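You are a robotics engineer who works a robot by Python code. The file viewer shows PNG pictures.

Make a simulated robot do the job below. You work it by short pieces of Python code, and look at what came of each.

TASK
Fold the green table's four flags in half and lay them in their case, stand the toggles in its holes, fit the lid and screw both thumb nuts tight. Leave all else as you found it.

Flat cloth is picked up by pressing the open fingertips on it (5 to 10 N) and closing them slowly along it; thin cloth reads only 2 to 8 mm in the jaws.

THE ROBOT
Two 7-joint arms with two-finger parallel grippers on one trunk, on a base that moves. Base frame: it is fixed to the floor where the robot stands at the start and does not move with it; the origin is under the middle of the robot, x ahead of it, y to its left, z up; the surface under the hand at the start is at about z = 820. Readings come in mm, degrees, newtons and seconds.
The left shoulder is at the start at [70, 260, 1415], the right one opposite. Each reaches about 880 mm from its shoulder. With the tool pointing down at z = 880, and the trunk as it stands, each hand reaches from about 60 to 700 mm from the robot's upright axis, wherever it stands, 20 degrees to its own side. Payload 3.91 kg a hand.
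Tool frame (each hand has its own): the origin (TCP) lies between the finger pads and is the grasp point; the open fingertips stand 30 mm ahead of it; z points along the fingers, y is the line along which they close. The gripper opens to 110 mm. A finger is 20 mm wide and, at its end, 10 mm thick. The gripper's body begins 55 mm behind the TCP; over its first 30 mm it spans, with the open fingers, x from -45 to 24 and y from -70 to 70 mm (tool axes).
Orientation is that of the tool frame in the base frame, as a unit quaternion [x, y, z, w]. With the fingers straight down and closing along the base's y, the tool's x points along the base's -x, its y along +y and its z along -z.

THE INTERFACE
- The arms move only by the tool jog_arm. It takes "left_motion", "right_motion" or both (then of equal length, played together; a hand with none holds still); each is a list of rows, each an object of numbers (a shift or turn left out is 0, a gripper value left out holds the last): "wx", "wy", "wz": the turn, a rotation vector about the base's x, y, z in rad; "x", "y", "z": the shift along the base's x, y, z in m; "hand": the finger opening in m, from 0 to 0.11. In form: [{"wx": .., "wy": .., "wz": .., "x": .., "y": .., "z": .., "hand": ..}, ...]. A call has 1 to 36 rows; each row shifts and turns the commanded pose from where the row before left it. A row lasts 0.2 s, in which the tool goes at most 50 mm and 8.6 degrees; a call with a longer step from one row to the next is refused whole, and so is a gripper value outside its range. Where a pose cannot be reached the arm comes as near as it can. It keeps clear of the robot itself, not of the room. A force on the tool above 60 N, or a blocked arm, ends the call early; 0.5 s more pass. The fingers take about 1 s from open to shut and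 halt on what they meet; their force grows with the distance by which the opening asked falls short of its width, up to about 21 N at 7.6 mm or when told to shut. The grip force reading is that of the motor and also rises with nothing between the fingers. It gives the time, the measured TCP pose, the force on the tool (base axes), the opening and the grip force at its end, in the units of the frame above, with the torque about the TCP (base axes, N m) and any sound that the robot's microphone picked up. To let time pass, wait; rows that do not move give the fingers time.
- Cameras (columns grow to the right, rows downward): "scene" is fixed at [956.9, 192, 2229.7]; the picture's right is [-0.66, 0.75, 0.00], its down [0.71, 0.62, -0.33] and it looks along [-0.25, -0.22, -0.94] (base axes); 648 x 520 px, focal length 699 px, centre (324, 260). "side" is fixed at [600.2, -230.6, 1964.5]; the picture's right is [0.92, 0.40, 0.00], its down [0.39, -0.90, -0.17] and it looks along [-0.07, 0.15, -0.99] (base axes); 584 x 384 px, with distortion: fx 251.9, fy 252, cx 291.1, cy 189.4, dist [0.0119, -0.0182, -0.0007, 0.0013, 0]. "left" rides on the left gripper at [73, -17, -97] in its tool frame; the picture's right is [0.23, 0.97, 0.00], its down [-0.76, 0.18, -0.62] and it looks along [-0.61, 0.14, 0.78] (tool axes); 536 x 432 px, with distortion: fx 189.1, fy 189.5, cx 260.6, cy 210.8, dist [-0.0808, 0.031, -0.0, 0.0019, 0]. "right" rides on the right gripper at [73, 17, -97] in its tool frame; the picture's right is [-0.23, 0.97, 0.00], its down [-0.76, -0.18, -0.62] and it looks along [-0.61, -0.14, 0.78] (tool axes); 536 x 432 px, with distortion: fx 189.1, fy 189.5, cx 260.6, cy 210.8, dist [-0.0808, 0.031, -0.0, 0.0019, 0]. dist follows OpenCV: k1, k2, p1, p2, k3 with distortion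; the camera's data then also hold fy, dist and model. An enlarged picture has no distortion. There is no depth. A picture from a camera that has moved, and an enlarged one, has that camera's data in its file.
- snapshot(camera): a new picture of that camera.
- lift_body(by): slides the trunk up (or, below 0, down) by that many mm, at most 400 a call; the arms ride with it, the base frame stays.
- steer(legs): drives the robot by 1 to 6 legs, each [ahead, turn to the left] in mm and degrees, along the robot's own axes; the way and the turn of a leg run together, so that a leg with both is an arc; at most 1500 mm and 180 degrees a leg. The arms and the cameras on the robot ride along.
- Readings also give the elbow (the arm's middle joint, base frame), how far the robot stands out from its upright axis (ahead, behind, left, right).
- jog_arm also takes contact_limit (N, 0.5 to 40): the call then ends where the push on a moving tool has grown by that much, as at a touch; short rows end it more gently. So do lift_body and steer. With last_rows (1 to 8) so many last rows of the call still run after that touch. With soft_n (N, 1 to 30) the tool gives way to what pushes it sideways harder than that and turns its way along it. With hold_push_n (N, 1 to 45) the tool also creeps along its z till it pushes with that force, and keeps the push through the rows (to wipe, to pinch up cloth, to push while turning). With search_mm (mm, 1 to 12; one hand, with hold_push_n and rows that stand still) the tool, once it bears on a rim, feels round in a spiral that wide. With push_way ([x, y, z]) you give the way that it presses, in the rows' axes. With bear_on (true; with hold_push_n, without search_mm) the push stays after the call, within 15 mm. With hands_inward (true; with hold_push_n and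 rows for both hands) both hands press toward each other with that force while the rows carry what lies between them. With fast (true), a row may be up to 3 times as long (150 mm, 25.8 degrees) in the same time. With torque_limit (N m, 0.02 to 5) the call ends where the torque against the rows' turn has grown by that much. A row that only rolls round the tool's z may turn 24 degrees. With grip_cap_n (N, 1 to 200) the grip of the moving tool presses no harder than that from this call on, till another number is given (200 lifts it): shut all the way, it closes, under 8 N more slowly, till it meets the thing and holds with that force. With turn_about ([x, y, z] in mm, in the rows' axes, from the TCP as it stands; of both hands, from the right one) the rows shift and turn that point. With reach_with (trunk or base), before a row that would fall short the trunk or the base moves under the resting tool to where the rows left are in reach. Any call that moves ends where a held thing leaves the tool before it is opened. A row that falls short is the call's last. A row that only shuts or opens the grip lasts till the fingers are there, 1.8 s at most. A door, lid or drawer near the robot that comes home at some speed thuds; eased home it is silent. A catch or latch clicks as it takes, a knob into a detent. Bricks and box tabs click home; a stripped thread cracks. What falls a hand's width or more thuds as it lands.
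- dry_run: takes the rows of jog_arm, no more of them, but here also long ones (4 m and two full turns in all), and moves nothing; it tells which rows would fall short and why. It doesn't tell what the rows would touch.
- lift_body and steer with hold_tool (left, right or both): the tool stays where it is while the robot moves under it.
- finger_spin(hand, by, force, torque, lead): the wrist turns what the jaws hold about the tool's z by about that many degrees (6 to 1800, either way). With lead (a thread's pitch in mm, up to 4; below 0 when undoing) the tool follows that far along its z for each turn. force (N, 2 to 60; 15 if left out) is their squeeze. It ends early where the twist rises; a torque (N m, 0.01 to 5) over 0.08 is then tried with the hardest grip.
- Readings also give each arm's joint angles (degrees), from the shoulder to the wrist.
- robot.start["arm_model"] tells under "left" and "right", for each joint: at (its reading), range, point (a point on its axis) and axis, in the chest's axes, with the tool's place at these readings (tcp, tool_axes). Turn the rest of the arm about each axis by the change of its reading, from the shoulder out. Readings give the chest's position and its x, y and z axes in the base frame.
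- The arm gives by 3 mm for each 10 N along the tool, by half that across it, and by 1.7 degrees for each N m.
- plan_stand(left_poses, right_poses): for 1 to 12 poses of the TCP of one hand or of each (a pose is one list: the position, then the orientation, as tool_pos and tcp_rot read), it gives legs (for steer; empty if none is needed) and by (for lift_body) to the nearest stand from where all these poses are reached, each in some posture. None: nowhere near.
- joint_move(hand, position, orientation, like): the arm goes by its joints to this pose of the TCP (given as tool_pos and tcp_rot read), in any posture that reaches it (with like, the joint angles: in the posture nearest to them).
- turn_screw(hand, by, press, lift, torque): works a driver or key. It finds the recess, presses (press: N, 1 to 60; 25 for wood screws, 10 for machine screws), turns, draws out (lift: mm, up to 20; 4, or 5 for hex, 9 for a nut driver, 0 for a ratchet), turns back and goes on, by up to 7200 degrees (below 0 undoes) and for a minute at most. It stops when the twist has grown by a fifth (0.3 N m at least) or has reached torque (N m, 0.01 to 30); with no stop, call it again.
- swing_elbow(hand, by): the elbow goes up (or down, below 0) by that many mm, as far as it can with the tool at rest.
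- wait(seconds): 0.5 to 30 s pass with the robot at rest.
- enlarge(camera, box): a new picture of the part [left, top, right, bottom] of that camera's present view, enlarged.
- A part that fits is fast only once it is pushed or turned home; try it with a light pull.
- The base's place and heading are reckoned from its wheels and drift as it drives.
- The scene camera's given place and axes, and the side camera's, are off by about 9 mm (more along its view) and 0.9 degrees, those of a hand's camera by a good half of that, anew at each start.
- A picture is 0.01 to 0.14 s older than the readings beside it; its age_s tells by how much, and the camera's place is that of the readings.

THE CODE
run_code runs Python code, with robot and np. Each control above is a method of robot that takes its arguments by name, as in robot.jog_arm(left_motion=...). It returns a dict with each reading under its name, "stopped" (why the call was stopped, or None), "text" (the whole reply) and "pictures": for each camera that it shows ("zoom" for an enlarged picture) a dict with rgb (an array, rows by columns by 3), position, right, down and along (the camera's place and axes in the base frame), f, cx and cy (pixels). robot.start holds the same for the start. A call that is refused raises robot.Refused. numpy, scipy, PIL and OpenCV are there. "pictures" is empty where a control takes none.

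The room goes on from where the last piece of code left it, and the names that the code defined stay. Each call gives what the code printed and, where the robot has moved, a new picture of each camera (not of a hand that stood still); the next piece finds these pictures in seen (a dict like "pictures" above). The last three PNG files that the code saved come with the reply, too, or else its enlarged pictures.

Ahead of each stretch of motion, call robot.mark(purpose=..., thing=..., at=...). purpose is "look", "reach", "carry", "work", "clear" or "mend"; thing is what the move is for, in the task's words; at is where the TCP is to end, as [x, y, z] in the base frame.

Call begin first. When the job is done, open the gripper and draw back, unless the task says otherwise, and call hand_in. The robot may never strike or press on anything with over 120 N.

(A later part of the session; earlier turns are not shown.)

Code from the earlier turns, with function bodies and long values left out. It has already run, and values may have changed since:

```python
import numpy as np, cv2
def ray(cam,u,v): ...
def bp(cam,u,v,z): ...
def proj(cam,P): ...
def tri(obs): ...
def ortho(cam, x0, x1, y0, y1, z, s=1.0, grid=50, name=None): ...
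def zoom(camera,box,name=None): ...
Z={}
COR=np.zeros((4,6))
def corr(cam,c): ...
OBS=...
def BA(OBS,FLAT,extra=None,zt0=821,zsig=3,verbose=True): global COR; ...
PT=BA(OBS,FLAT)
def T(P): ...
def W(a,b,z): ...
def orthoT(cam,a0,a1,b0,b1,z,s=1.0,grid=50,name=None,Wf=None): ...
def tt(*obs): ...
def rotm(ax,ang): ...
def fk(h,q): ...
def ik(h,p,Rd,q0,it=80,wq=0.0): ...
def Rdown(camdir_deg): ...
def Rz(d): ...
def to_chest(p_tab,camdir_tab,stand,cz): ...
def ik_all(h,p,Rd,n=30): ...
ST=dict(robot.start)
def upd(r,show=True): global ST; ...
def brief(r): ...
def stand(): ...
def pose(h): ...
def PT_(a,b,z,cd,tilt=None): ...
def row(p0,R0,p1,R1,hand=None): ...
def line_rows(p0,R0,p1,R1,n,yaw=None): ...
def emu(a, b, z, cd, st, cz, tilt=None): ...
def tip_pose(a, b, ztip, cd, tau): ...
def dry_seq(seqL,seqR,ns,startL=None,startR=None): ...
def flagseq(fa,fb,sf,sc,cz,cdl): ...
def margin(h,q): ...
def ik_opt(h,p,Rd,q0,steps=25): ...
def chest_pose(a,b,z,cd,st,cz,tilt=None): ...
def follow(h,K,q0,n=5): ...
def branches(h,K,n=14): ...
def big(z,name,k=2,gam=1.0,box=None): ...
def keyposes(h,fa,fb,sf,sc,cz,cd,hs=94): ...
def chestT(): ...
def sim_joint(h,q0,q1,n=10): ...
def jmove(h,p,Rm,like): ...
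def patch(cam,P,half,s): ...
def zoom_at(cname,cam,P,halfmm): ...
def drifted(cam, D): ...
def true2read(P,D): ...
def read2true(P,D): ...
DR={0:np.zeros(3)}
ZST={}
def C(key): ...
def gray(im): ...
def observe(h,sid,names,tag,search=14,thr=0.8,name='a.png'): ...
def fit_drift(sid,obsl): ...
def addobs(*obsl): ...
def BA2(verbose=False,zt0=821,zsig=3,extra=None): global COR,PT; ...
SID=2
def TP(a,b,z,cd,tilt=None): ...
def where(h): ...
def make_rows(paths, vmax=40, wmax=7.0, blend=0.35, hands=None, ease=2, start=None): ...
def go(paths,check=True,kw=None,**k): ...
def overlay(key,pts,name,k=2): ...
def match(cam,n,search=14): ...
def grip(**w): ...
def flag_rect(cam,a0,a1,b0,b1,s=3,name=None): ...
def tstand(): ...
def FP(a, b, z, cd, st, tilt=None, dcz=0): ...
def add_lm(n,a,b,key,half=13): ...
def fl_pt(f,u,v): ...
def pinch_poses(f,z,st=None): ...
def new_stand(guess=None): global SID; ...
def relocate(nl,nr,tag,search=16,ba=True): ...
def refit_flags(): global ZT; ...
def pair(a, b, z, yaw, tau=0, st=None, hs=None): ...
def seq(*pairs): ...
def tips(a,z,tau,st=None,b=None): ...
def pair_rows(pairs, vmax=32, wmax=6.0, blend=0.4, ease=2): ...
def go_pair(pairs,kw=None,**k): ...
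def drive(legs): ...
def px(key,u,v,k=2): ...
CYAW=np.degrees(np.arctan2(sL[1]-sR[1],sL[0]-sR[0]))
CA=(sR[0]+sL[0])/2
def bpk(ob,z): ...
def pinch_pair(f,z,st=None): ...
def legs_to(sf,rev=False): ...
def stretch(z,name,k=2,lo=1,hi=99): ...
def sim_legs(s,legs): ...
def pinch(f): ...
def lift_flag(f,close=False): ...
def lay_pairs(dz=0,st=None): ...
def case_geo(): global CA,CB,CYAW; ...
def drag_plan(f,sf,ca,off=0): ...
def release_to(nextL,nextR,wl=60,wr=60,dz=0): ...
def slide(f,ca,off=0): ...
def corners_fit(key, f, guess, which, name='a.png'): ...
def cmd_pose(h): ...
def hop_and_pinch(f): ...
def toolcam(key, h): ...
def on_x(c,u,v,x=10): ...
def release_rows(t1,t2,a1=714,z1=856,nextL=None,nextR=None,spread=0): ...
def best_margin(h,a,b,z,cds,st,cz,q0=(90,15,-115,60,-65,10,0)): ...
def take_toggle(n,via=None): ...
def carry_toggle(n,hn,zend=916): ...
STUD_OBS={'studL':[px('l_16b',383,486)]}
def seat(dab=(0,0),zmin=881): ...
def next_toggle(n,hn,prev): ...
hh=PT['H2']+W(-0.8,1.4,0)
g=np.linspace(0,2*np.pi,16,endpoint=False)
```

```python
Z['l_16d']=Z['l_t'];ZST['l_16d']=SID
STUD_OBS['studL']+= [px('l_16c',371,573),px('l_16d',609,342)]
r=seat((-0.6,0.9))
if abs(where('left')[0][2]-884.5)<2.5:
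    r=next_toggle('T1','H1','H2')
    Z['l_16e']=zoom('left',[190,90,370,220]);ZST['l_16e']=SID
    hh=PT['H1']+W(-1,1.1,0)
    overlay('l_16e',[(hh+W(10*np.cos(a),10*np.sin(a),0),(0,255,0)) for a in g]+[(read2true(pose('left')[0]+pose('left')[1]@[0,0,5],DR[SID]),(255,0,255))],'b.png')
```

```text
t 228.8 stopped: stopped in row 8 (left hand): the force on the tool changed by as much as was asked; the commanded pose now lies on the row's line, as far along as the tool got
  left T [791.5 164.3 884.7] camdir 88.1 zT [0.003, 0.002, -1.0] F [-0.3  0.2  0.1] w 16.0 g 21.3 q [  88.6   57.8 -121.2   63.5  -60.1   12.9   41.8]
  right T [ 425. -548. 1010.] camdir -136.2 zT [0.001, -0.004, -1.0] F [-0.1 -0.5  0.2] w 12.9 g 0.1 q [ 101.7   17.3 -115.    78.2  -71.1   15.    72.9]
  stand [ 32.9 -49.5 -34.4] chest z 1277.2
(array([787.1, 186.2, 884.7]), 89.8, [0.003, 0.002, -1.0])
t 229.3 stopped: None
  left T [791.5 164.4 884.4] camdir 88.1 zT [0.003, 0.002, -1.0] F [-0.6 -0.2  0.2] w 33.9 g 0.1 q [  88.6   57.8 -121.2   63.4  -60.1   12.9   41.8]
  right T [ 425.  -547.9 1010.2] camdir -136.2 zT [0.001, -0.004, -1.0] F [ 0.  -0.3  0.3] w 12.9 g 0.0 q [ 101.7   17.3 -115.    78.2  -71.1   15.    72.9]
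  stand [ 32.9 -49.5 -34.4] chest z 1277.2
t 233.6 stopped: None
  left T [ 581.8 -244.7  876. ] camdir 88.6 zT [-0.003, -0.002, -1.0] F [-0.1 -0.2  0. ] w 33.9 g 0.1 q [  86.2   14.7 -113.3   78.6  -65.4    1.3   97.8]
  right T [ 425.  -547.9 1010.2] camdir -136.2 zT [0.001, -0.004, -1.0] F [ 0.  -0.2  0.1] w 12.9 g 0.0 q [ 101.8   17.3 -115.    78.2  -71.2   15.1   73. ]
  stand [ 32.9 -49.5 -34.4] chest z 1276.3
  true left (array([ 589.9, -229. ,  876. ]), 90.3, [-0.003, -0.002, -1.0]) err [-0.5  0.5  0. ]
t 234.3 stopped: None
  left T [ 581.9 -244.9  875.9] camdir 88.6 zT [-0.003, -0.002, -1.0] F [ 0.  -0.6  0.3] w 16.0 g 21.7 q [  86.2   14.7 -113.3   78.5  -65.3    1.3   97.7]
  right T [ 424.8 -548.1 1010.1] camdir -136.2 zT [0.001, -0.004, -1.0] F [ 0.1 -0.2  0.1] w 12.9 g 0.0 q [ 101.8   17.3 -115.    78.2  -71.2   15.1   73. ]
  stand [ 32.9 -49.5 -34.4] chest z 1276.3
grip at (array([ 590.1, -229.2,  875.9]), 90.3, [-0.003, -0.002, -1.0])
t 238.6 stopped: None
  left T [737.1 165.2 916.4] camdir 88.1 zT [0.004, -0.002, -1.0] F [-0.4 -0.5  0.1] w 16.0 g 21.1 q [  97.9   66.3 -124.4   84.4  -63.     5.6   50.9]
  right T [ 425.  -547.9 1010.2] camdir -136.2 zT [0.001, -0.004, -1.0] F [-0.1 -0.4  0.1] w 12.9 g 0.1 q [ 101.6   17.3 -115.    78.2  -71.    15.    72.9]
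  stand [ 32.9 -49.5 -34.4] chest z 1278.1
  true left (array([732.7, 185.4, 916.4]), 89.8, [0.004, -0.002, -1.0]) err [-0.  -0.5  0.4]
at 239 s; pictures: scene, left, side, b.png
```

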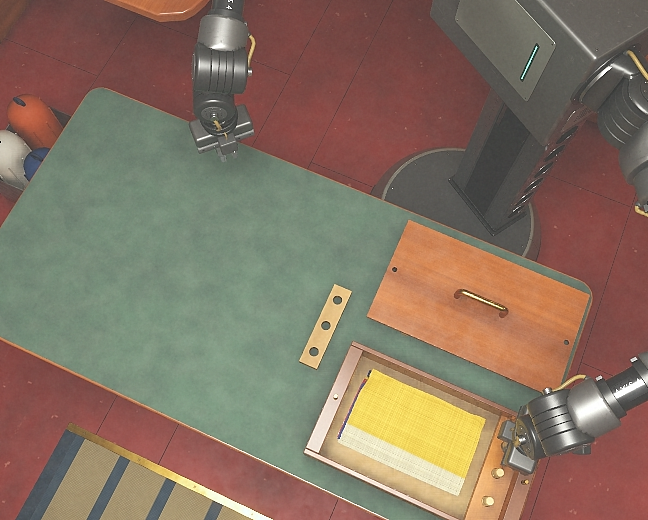

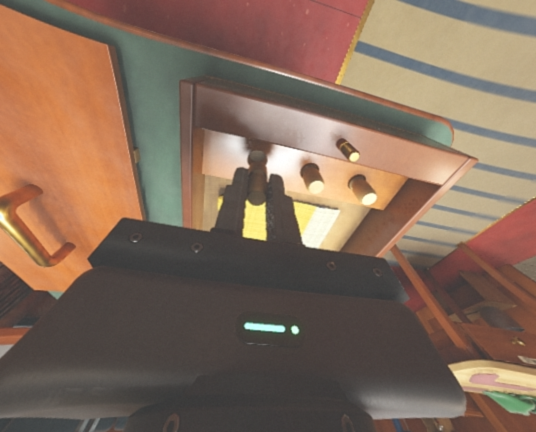

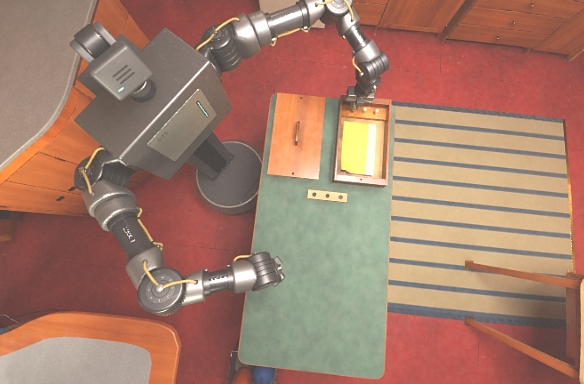

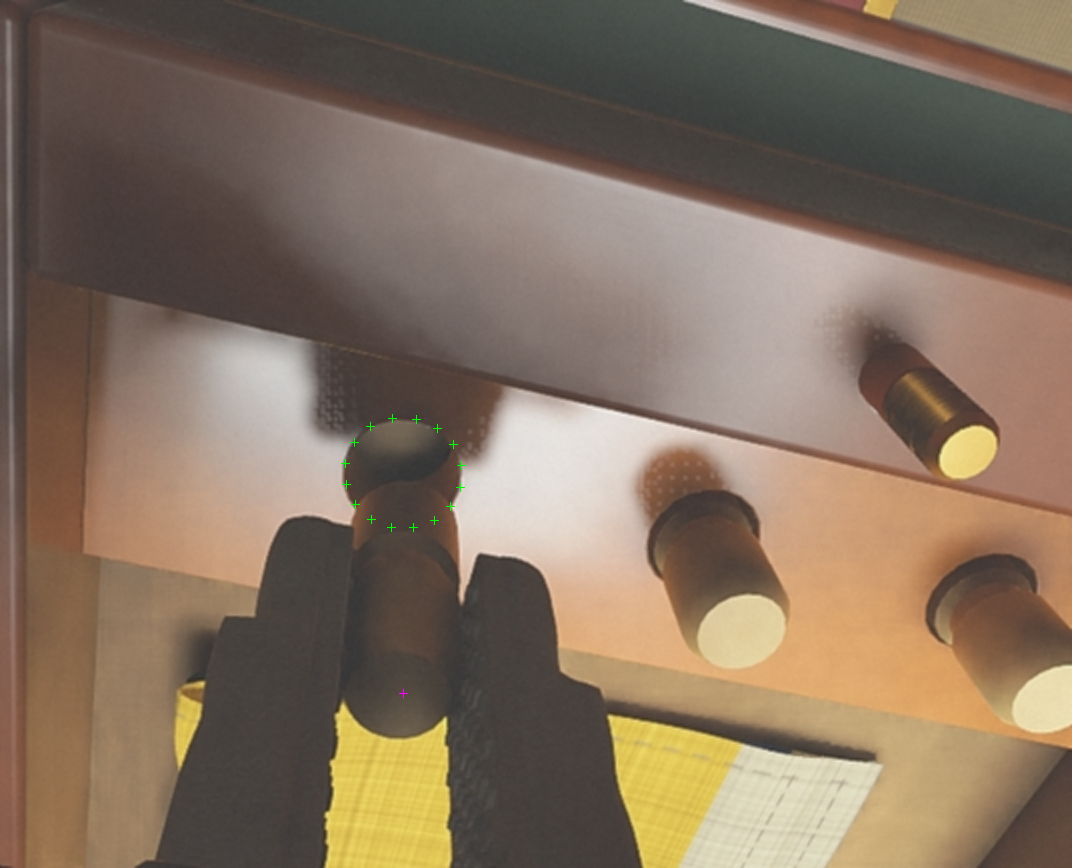

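```python
STUD_OBS['studL']+=[px('l_16e',968,451)]
P,e=tri([(C(k),u,v) for k,u,v in STUD_OBS['studL']]); print('studL from left cam',T(P),np.round(e,2),'map',T(PT['studL']))
r=seat((-1.0,1.1))
Z['sc_lidR']=zoom('scene',[355,225,463,311]);Z['sc_lidL']=zoom('scene',[512,300,620,386]);Z['sd_lid2']=zoom('side',[245,88,375,186])
big(Z['sc_lidR'],'a.png',1.5);big(Z['sc_lidL'],'b.png',1.5);big(Z['sd_lid2'],'c.png',2)
```

```text
studL from left cam [786.8 229.5 909.8] [0.4 0.2 0.3 0.1] map [788.  228.6 909.5]
t 241.0 stopped: stopped in row 8 (left hand): the force on the tool changed by as much as was asked; the commanded pose now lies on the row's line, as far along as the tool got
  left T [737.1 166.8 883.7] camdir 88.1 zT [0.004, -0.002, -1.0] F [-0.3 -0.5  0.5] w 16.0 g 20.9 q [  92.5   65.  -124.2   81.7  -58.3    5.4   50.4]
  right T [ 424.8 -547.9 1010.1] camdir -136.2 zT [0.001, -0.004, -1.0] F [-0.2 -0.1  0.3] w 12.9 g 0.0 q [ 101.6   17.3 -115.    78.1  -71.1   15.    72.9]
  stand [ 32.9 -49.5 -34.4] chest z 1278.1
(array([732.7, 187.1, 883.7]), 89.8, [0.004, -0.002, -1.0])
at 241 s; pictures: scene, left, side, a.png, b.png, c.png
```

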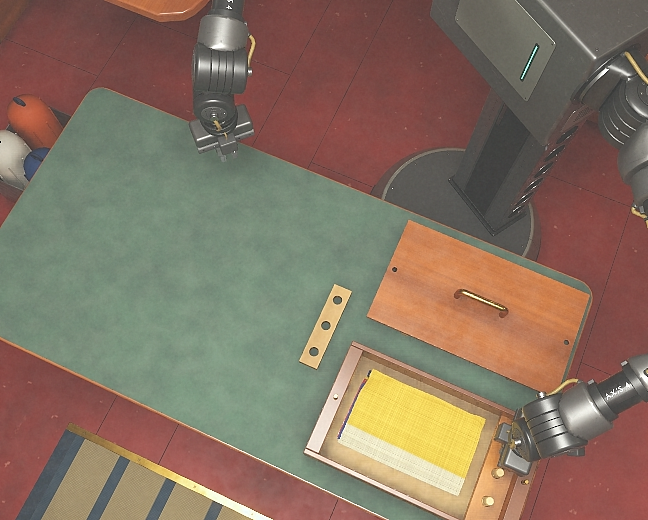

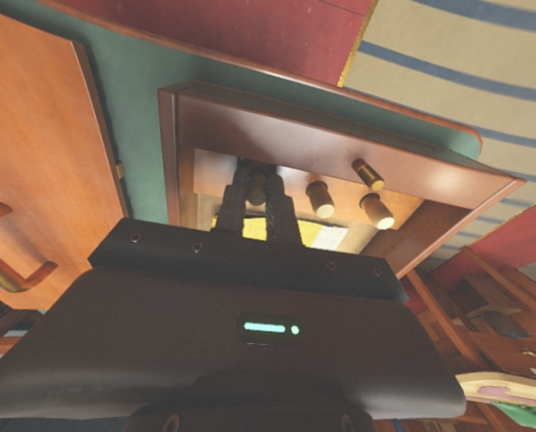

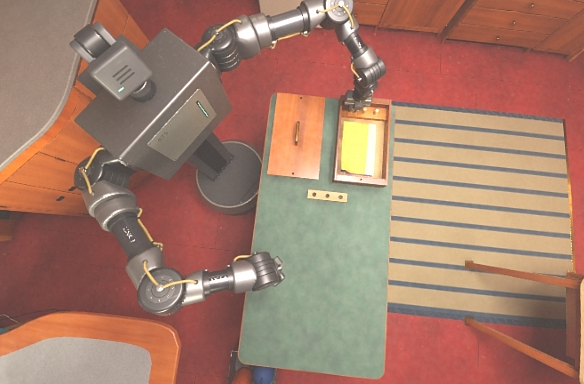

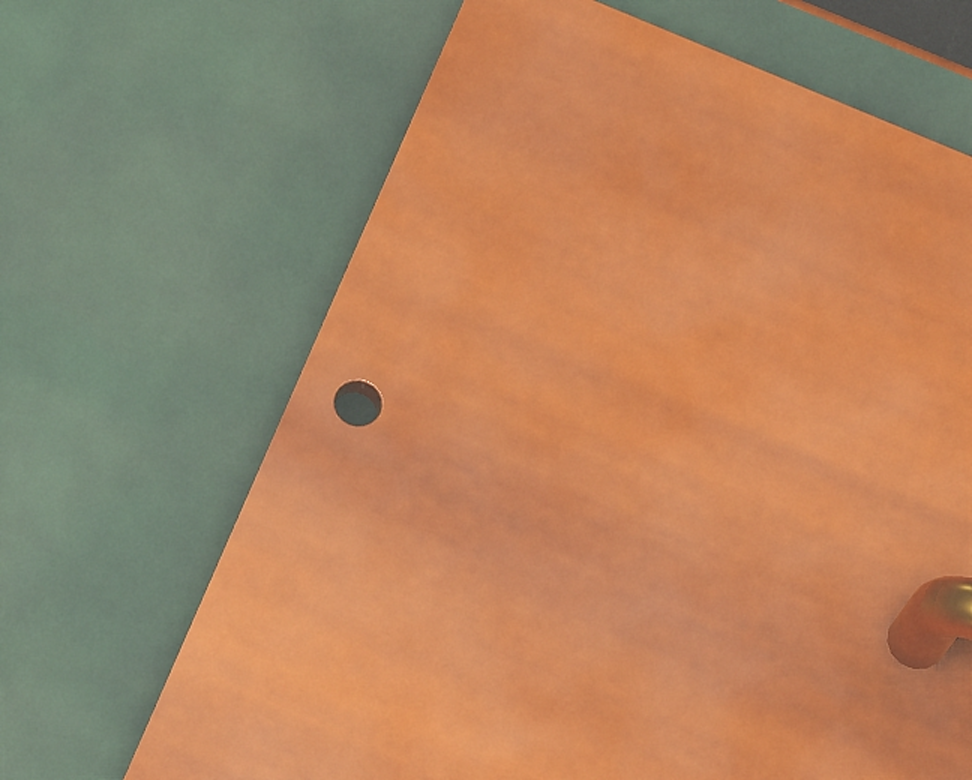

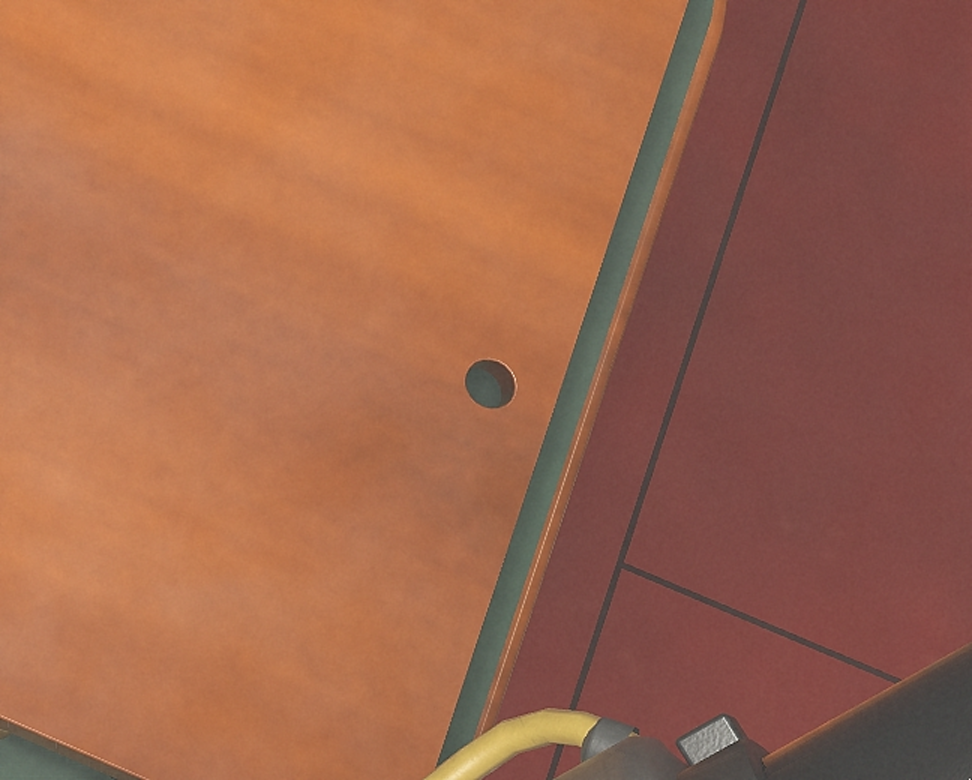

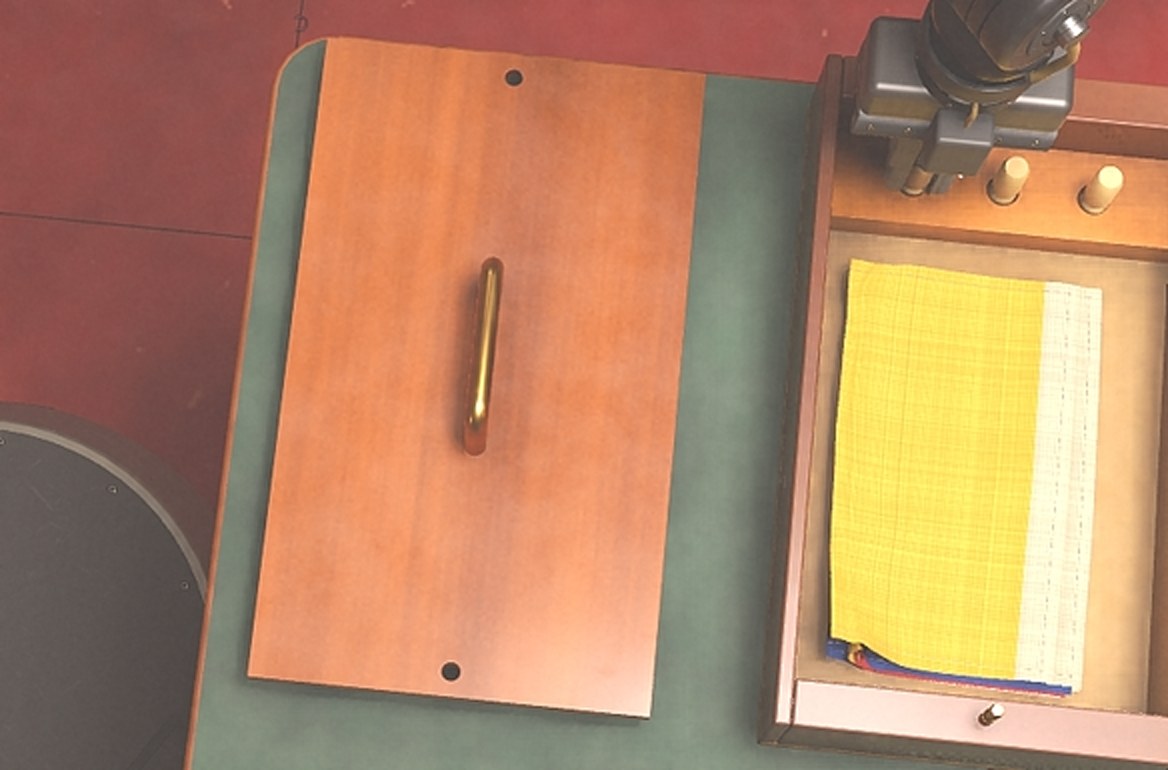

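```python
OBS['studL']+=STUD_OBS['studL']; BA2(zt0=820.7,zsig=0.7,verbose=['studL','studR']); case_geo()
hR,e1=tt(px('sc_lidR',358,403,1.5),px('sd_lid2',451,672)); hL,e2=tt(px('sc_lidL',490.5,383.5,1.5),px('sd_lid2',514,77.5))
print(hR,e1,hL,e2,np.linalg.norm(hL-hR),np.linalg.norm(PT['studL']-PT['studR']))
lc=(hR+hL)/2; d=hL-hR; lyaw=np.degrees(np.arctan2(d[1],d[0])); lpitch=np.degrees(np.arctan2(d[2],np.hypot(d[0],d[1]))); print(lc,lyaw,lpitch,where('left'))
hp=T(PT['H1'])
for dz in(0,60,100):
    def D(*a,**k): p,Rm=TP(*a,**k); return p-[0,0,dz],Rm
    print(dz,dry_seq([D(hp[0],hp[1],960,90),D(lc[0]+15,lc[1],935,90),D(lc[0],lc[1],880,90),D(lc[0]+10,lc[1],940,90),D(lc[0]+60,lc[1],985,90),D(CA,39,985,90),D(CA,39,925,90)],None,[2,6,2,2,2,5,2]))
```

```text
[[-3.96, 0.23, -13.55, -0.07, 0.45, 0.29], [-1.97, 7.04, -13.17, -0.13, -0.06, 0.68], [2.82, 3.84, -9.93, -0.13, -0.2, 0.38], [-3.4, -2.67, 4.39, -0.01, 0.0, 0.39]] zt 821.3 {0: [0.0, 0.0, 0.0], 2: [2.43, -7.21, -1.03], 3: [1.2, 7.72, 0.92], 4: [2.98, -9.35, -1.11], 5: [-31.87, 251.94, 28173.11], 6: [0.31, 19.8, 2.32], 7: [8.57, 11.11, 1.82], 8: [5.57, -2.21, -0.08], 9: [6.47, -1.87, -0.14], 10: [3.09, 13.5, 1.58], 11: [6.15, -4.89, -0.74], 12: [1.41, 20.77, 2.47], 13: [10.08, 14.13, 2.06], 14: [2.49, 1.55, 0.21], 15: [3.71, 1.06, 0.35], 16: [1.45, 13.87, 1.6]} rms 0.51
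worst [('batL_FL', 'l_case', np.float64(1.5)), ('T1', 'l_tog', np.float64(1.4)), ('lidFL', 'sd_mid', np.float64(1.3)), ('yelNL', 'r_s2b_yelNL', np.float64(1.3)), ('blueNL', 'r_tog', np.float64(1.2)), ('lidHL', 'r_s2b_lidHL', np.float64(1.2))]
studL [787.9 229.  909.4]
studR [ 785.8 -150.9  910. ]
[ 483.8 -144.6  847.3] [0.1 0.1] [485.5 235.1 840.8] [0.4 0.4] 379.7594370124329 379.9539354005852
[484.6  45.2 844. ] 89.74347596957865 -0.9807281061058478 (array([733.7, 186.8, 883.7]), 89.7, [0.004, -0.002, -1.0])
0 every row is in reach
60 every row is in reach
100 every row is in reach
at 241 s; pictures: scene, side
```

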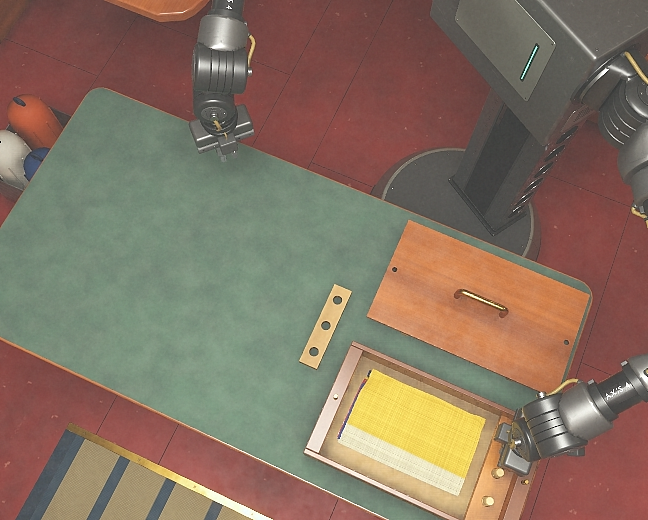

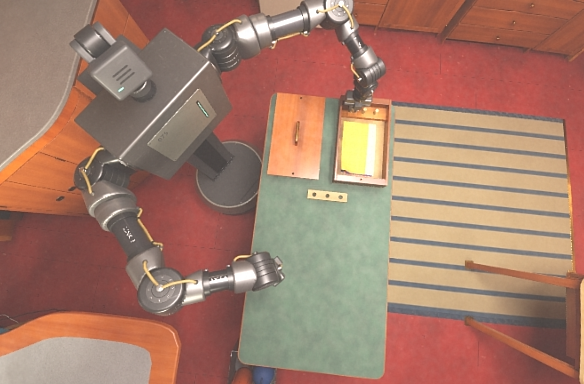

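```python
robot.mark(purpose='clear',thing='toggle',at=TP(hp[0],hp[1],950,90)[0].tolist())
grip(left=34)
gp=TP(lc[0],lc[1]+0.65,lc[2]+38,lyaw,[lpitch,0,0])
robot.mark(purpose='reach',thing='lid',at=gp[0].tolist())
r=go({'left':[TP(hp[0],hp[1],955,90),TP(lc[0],lc[1]+1.5,950,lyaw,[lpitch,0,0]),gp]},vmax=34,blend=0.3,ease=3)
Z['l_t']=zoom('left',[170,60,350,260]);ZST['l_t']=SID
u=np.array([np.cos(np.radians(lyaw)),np.sin(np.radians(lyaw)),np.sin(np.radians(lpitch))])
overlay('l_t',[(W(*(lc+s*u+[0,0.6,34.5])),(0,255,0)) for s in(-40,-20,0,20,40)],'a.png')
```

```text
t 241.7 stopped: None
  left T [736.4 166.4 883.5] camdir 88.1 zT [0.004, -0.002, -1.0] F [-0.4 -0.3  0.2] w 33.9 g 0.0 q [  92.5   65.  -124.2   81.9  -58.3    5.2   50.5]
  right T [ 425.  -548.  1010.2] camdir -136.2 zT [0.001, -0.004, -1.0] F [-0.2 -0.4  0.3] w 12.9 g 0.1 q [ 101.6   17.3 -115.    78.2  -71.1   15.    72.9]
  stand [ 32.9 -49.5 -34.4] chest z 1278.1
t 245.2 stopped: None
  left T [484.3  32.9 882.4] camdir 88.2 zT [-0.006, -0.019, -1.0] F [ 0.2 -0.6  0.1] w 33.9 g 0.1 q [  85.5   53.1 -120.9  133.8  -64.3  -25.2  107.9]
  right T [ 424.8 -548.  1010.2] camdir -136.2 zT [0.001, -0.004, -1.0] F [ 0.1 -0.3  0.3] w 12.9 g 0.1 q [ 101.6   17.3 -115.    78.2  -71.    15.    72.9]
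  stand [ 32.9 -49.5 -34.4] chest z 1278.2
  true left (array([484.7,  45.8, 882.4]), 89.8, [-0.006, -0.019, -1.0]) err [ 0.1 -0.1  0.4]
at 245 s; pictures: scene, left, side, a.png
```

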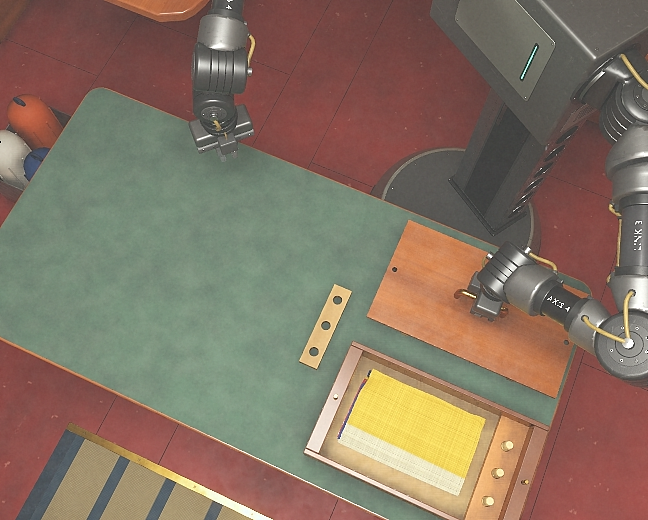

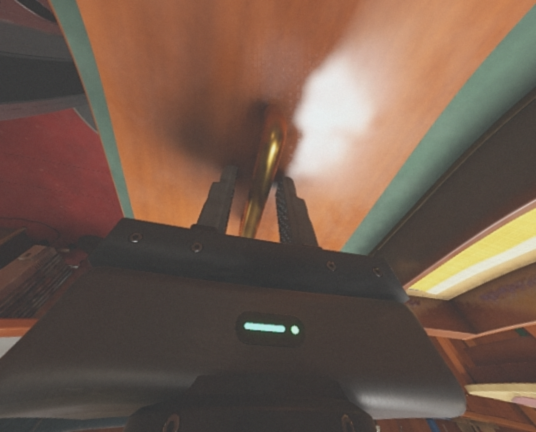

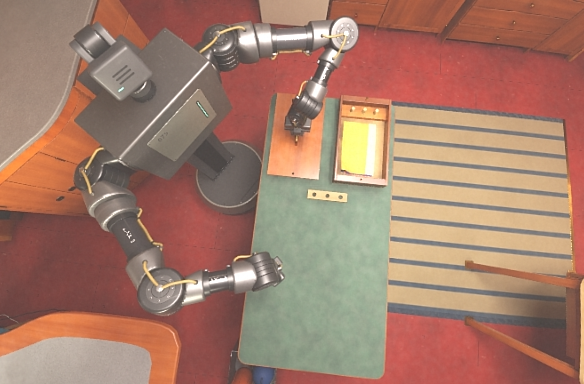

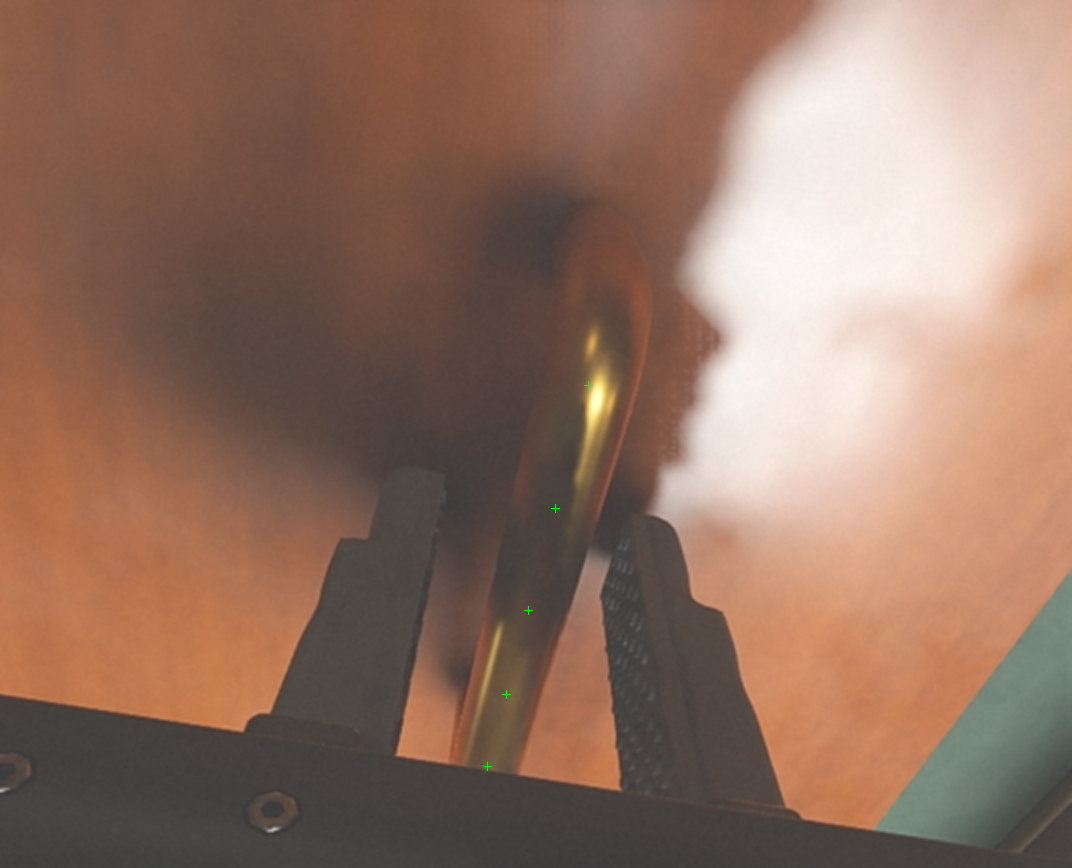

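```python
r=grip(left=0)
sc_=T((PT['studL']+PT['studR'])/2); print(sc_,CYAW)
robot.mark(purpose='carry',thing='lid',at=TP(sc_[0],sc_[1],929,CYAW)[0].tolist())
if 12<ST['left_width']<15.5:
    r=go({'left':[TP(lc[0]+2,lc[1],935,lyaw,[lpitch/2,0,0]),TP(565,44,978,CYAW),TP(sc_[0],sc_[1],976,CYAW),TP(sc_[0],sc_[1],964,CYAW)]},vmax=26,blend=0.35,ease=3)
    print(ST['left_moment'])
    Z['sc_R']=zoom('scene',[282,345,390,431]);Z['sc_L']=zoom('scene',[480,430,588,516]);Z['sd_c']=zoom('side',[320,80,420,195])
    big(Z['sc_R'],'a.png',1.5);big(Z['sc_L'],'b.png',1.5);big(Z['sd_c'],'c.png',2.5)
```

```text
t 246.0 stopped: None
  left T [484.5  33.  882. ] camdir 88.2 zT [-0.008, -0.02, -1.0] F [-0.9 -0.9  0.4] w 13.7 g 21.3 q [  85.5   53.2 -120.9  133.7  -64.1  -25.2  107.6]
  right T [ 424.7 -548.  1010.2] camdir -136.2 zT [0.001, -0.004, -1.0] F [ 0.1 -0.4  0.3] w 12.9 g 0.0 q [ 101.6   17.3 -115.    78.2  -71.    15.    72.9]
  stand [ 32.9 -49.5 -34.4] chest z 1278.2
[786.8  39.  909.7] 89.67416065327573
t 250.6 stopped: None
  left T [786.1  17.6 964.6] camdir 88.1 zT [0.005, 0.003, -1.0] F [-0.6 -0.1 -6.3] w 13.7 g 21.6 q [  99.    44.7 -122.4   69.   -67.7   14.6   57.9]
  right T [ 425.7 -547.9 1009.9] camdir -136.2 zT [0.001, -0.004, -1.0] F [ 0.  -0.2  0.3] w 12.9 g 0.0 q [ 101.7   17.2 -115.3   78.2  -70.8   15.1   73. ]
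  stand [ 32.9 -49.5 -34.4] chest z 1278.6
  true left (array([786.9,  39. , 964.6]), 89.7, [0.005, 0.004, -1.0]) err [ 0.  -0.   0.6]
[0.04, -0.05, 0.01]
at 251 s; pictures: scene, left, side, a.png, b.png, c.png
```

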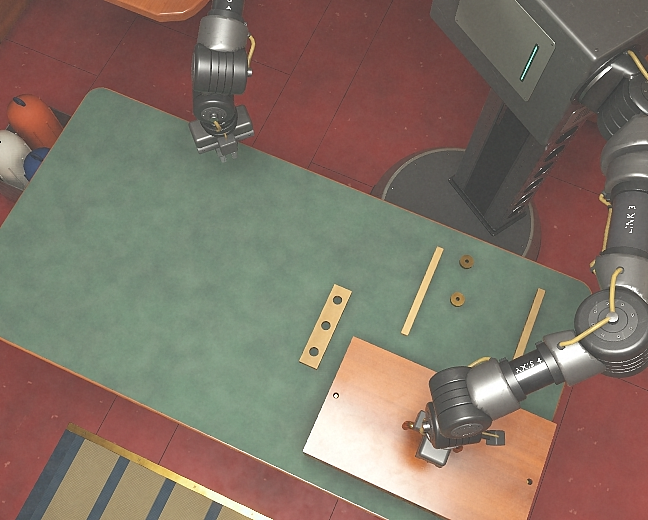

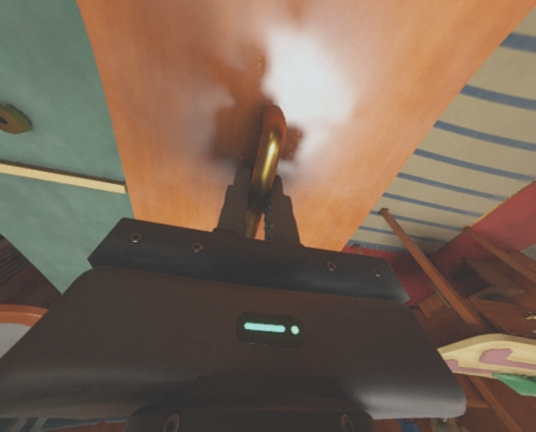

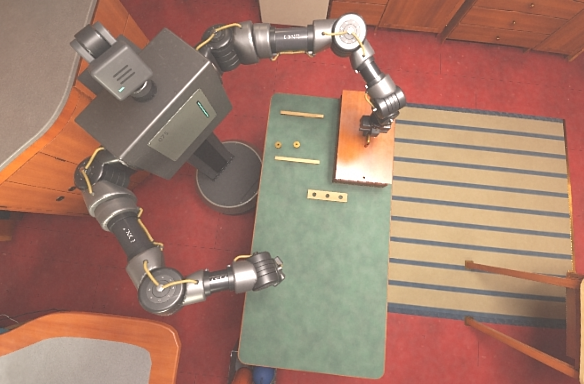

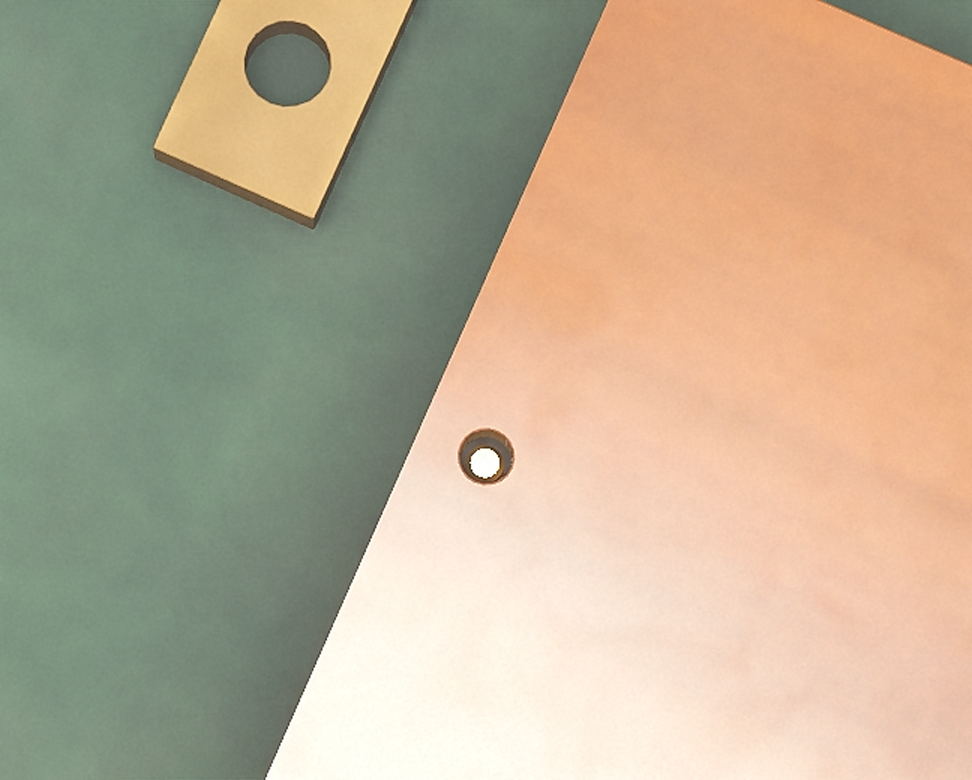

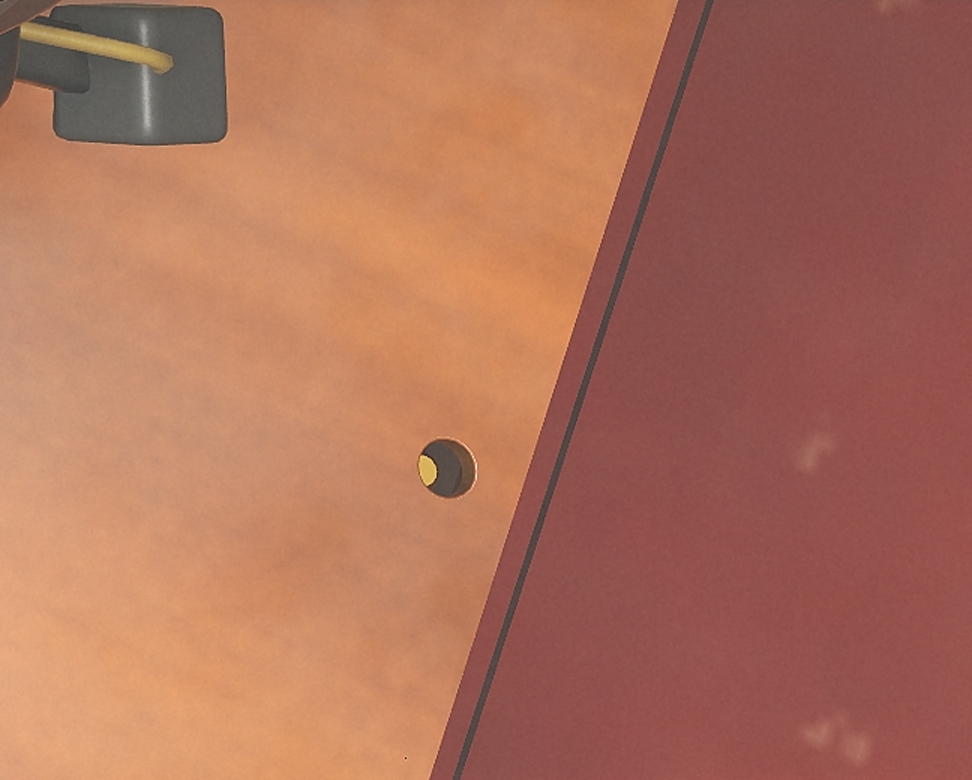

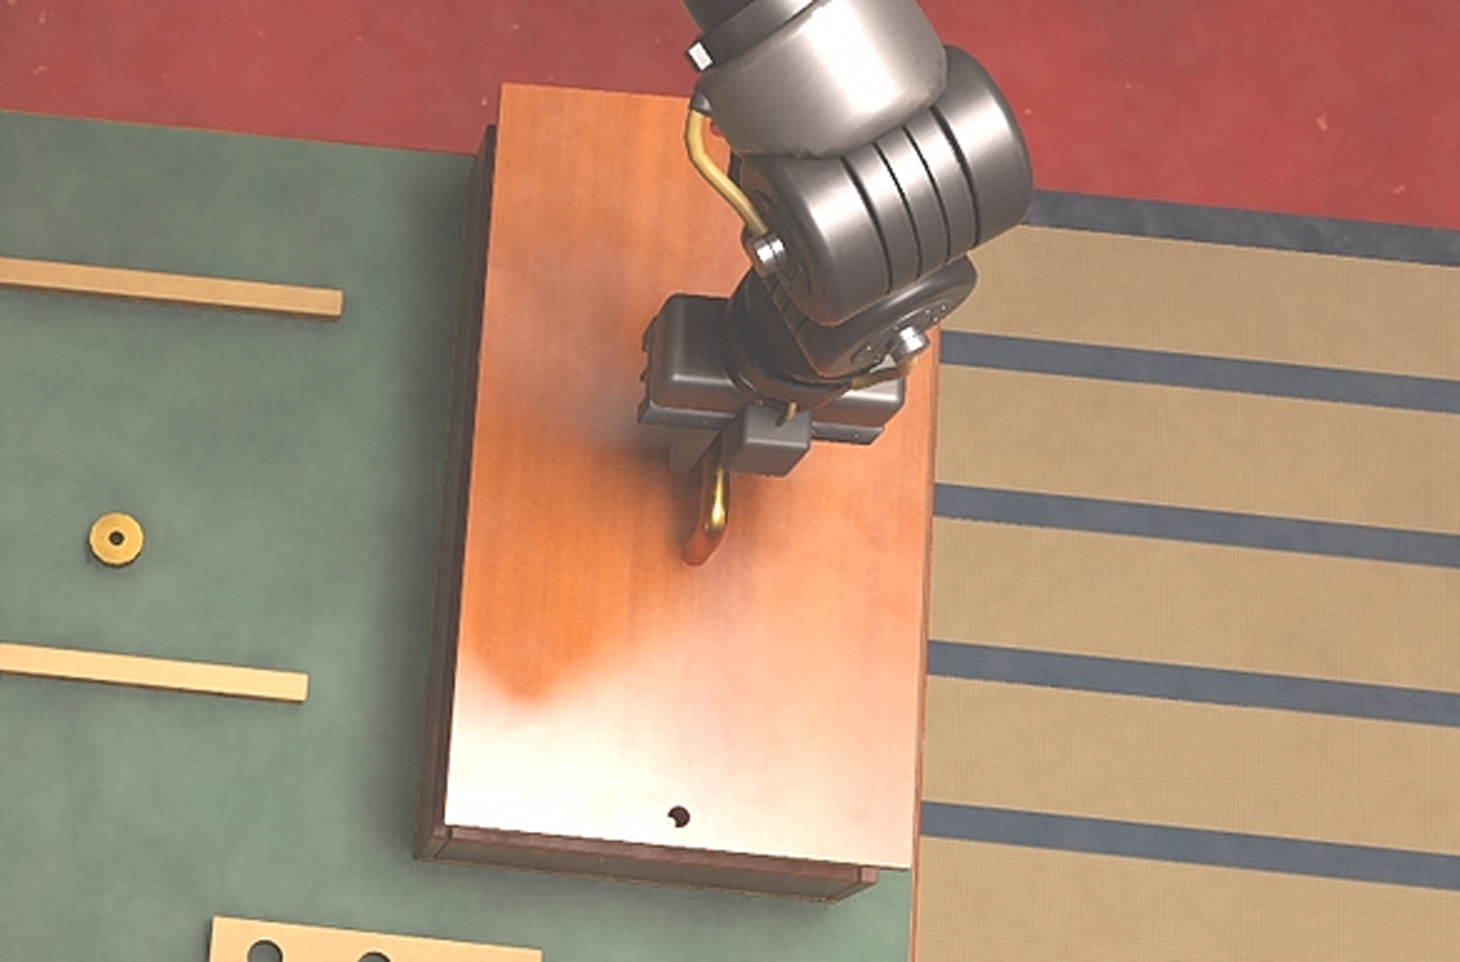

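```python
hR,e=tt(px('sc_R',486.5,457,1.5),px('sd_c',679,816,2.5)); print('hole R',hR,e,'stud R',bpk(px('sc_R',484.5,463,1.5),909.8),T(PT['studR']))
for z in(925,927,929): print('hole L',bpk(px('sc_L',447.5,468,1.5),z))
print('stud L',bpk(px('sc_holes',379,340,1),909.6),T(PT['studL']))
sc=corr(robot.snapshot(camera='scene')['pictures']['scene'],COR[0])
Z['sc_k']=zoom('scene',[500,385,608,471]);big(Z['sc_k'],'a.png',1.5)
Z['sc_k2']=zoom('scene',[280,325,440,470]);big(Z['sc_k2'],'b.png',1.5)
```

```text
hole R [ 786.5 -150.1  925.3] [0.3 0.3] stud R [ 785.7 -150.9  909.8] [ 785.8 -150.9  910. ]
hole L [787.6 229.7 925. ]
hole L [787.9 229.2 927. ]
hole L [788.2 228.7 929. ]
stud L [788.2 228.6 909.6] [787.9 229.  909.4]
at 251 s; pictures: a.png, b.png
```

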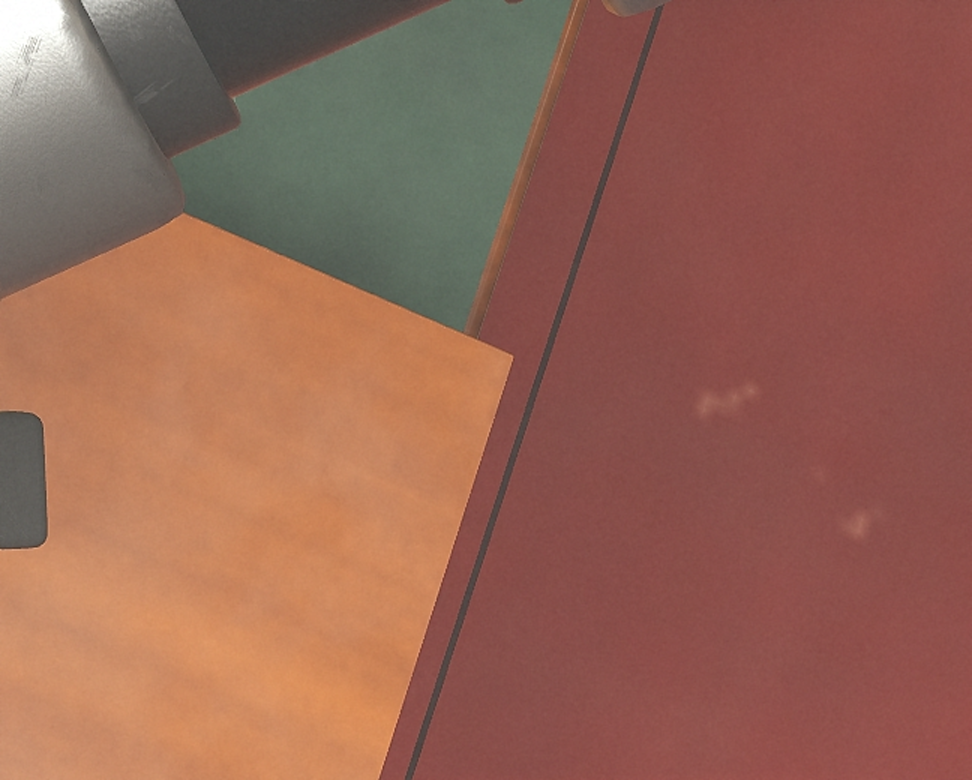

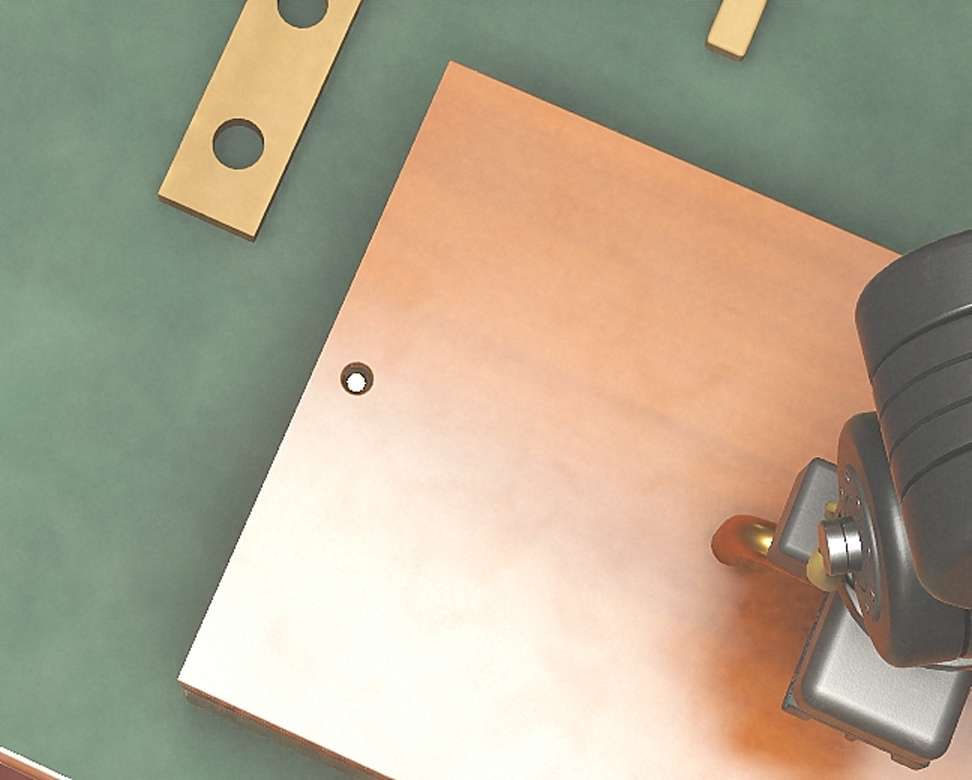

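```python
print('NL',tt(px('sc_k',513,356,1.5),px('sd_c',501,84,2.5)),'NR',tt(px('sc_k2',450,61,1.5),px('sd_c',445,824,2.5)),'FR',tt(px('sc_k2',178,679,1.5),px('sd_c',909,867,2.5)))
d=Rz(-DR[SID][2])@W(-0.3,-0.7,0)/1000
rows=[{'x':float(d[0]),'y':float(d[1]),'z':-0.002}]+[{'z':-0.004}]*9+[{'z':-0.002}]*2
r=upd(robot.jog_arm(left_motion=rows,contact_limit=5)); print(where('left'),ST['left_moment'])
```

```text
NL (array([670.1, 244.9, 923. ]), array([0.2, 0.2])) NR (array([ 669. , -165. ,  921.9]), array([0., 0.])) FR (array([ 903.3, -165.4,  926. ]), array([0.7, 0.7]))
t 253.3 stopped: stopped in row 11 (left hand): the force on the tool changed by as much as was asked; the commanded pose now lies on the row's line, as far along as the tool got
  left T [785.2  16.7 932.1] camdir 88.1 zT [0.005, 0.003, -1.0] F [ 0.3 -0.4 -5.9] w 13.7 g 20.6 q [  94.8   44.  -121.7   67.2  -64.8   13.4   57.7]
  right T [ 425.8 -547.9 1009.7] camdir -136.2 zT [0.001, -0.004, -1.0] F [-0.2 -0.3  0.4] w 12.9 g 0.1 q [ 101.7   17.2 -115.3   78.2  -70.8   15.1   73. ]
  stand [ 33.  -49.5 -34.4] chest z 1278.5
(array([786. ,  38.1, 932.1]), 89.7, [0.005, 0.004, -1.0]) [0.05, 0.07, 0.0]
at 253 s; pictures: scene, left, side
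```

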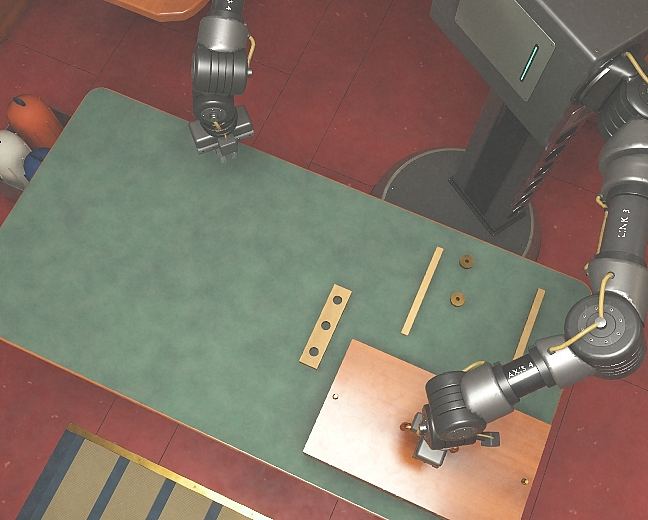

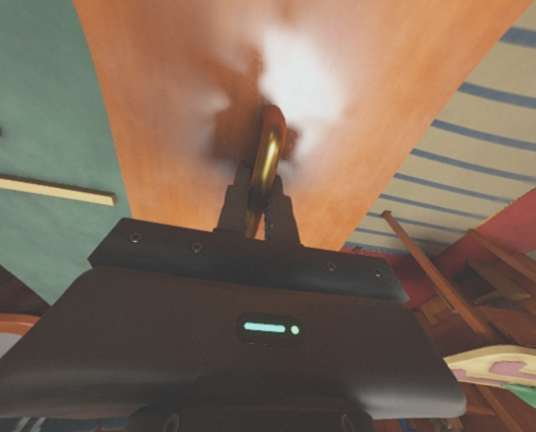

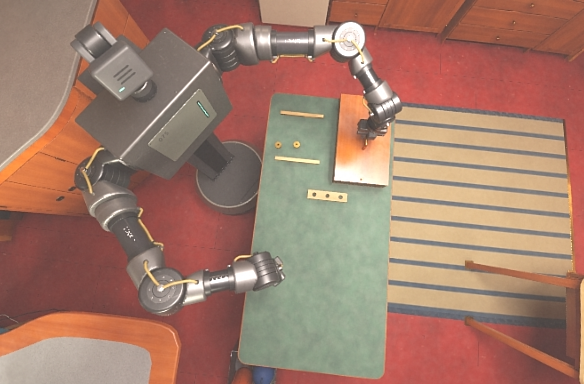

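```python
r=upd(robot.jog_arm(left_motion=[{'z':-0.002},{'z':-0.002},{'z':-0.0015},{},{}])); print(where('left'),ST['left_moment'])
Z['sc_R']=zoom('scene',[282,345,390,431]);Z['sc_L']=zoom('scene',[480,430,588,516]);Z['sd_c']=zoom('side',[320,80,420,195])
big(Z['sc_R'],'a.png',1.5);big(Z['sc_L'],'b.png',1.5);big(Z['sd_c'],'c.png',2.5)
```

```text
t 254.4 stopped: None
  left T [785.3  16.7 932. ] camdir 88.1 zT [0.009, 0.004, -1.0] F [2.5 0.5 6.8] w 13.7 g 20.9 q [  94.6   44.  -121.6   66.8  -64.6   13.4   57.5]
  right T [ 424.5 -548.  1010.1] camdir -136.2 zT [0.003, -0.003, -1.0] F [-0.2 -0.2  0.4] w 12.9 g 0.1 q [ 101.6   17.2 -115.3   78.2  -70.8   15.    73. ]
  stand [ 33.  -49.5 -34.4] chest z 1278.7
(array([786.1,  38.1, 932. ]), 89.7, [0.009, 0.004, -1.0]) [0.03, 0.01, -0.02]
at 254 s; pictures: scene, side, a.png, b.png, c.png
```

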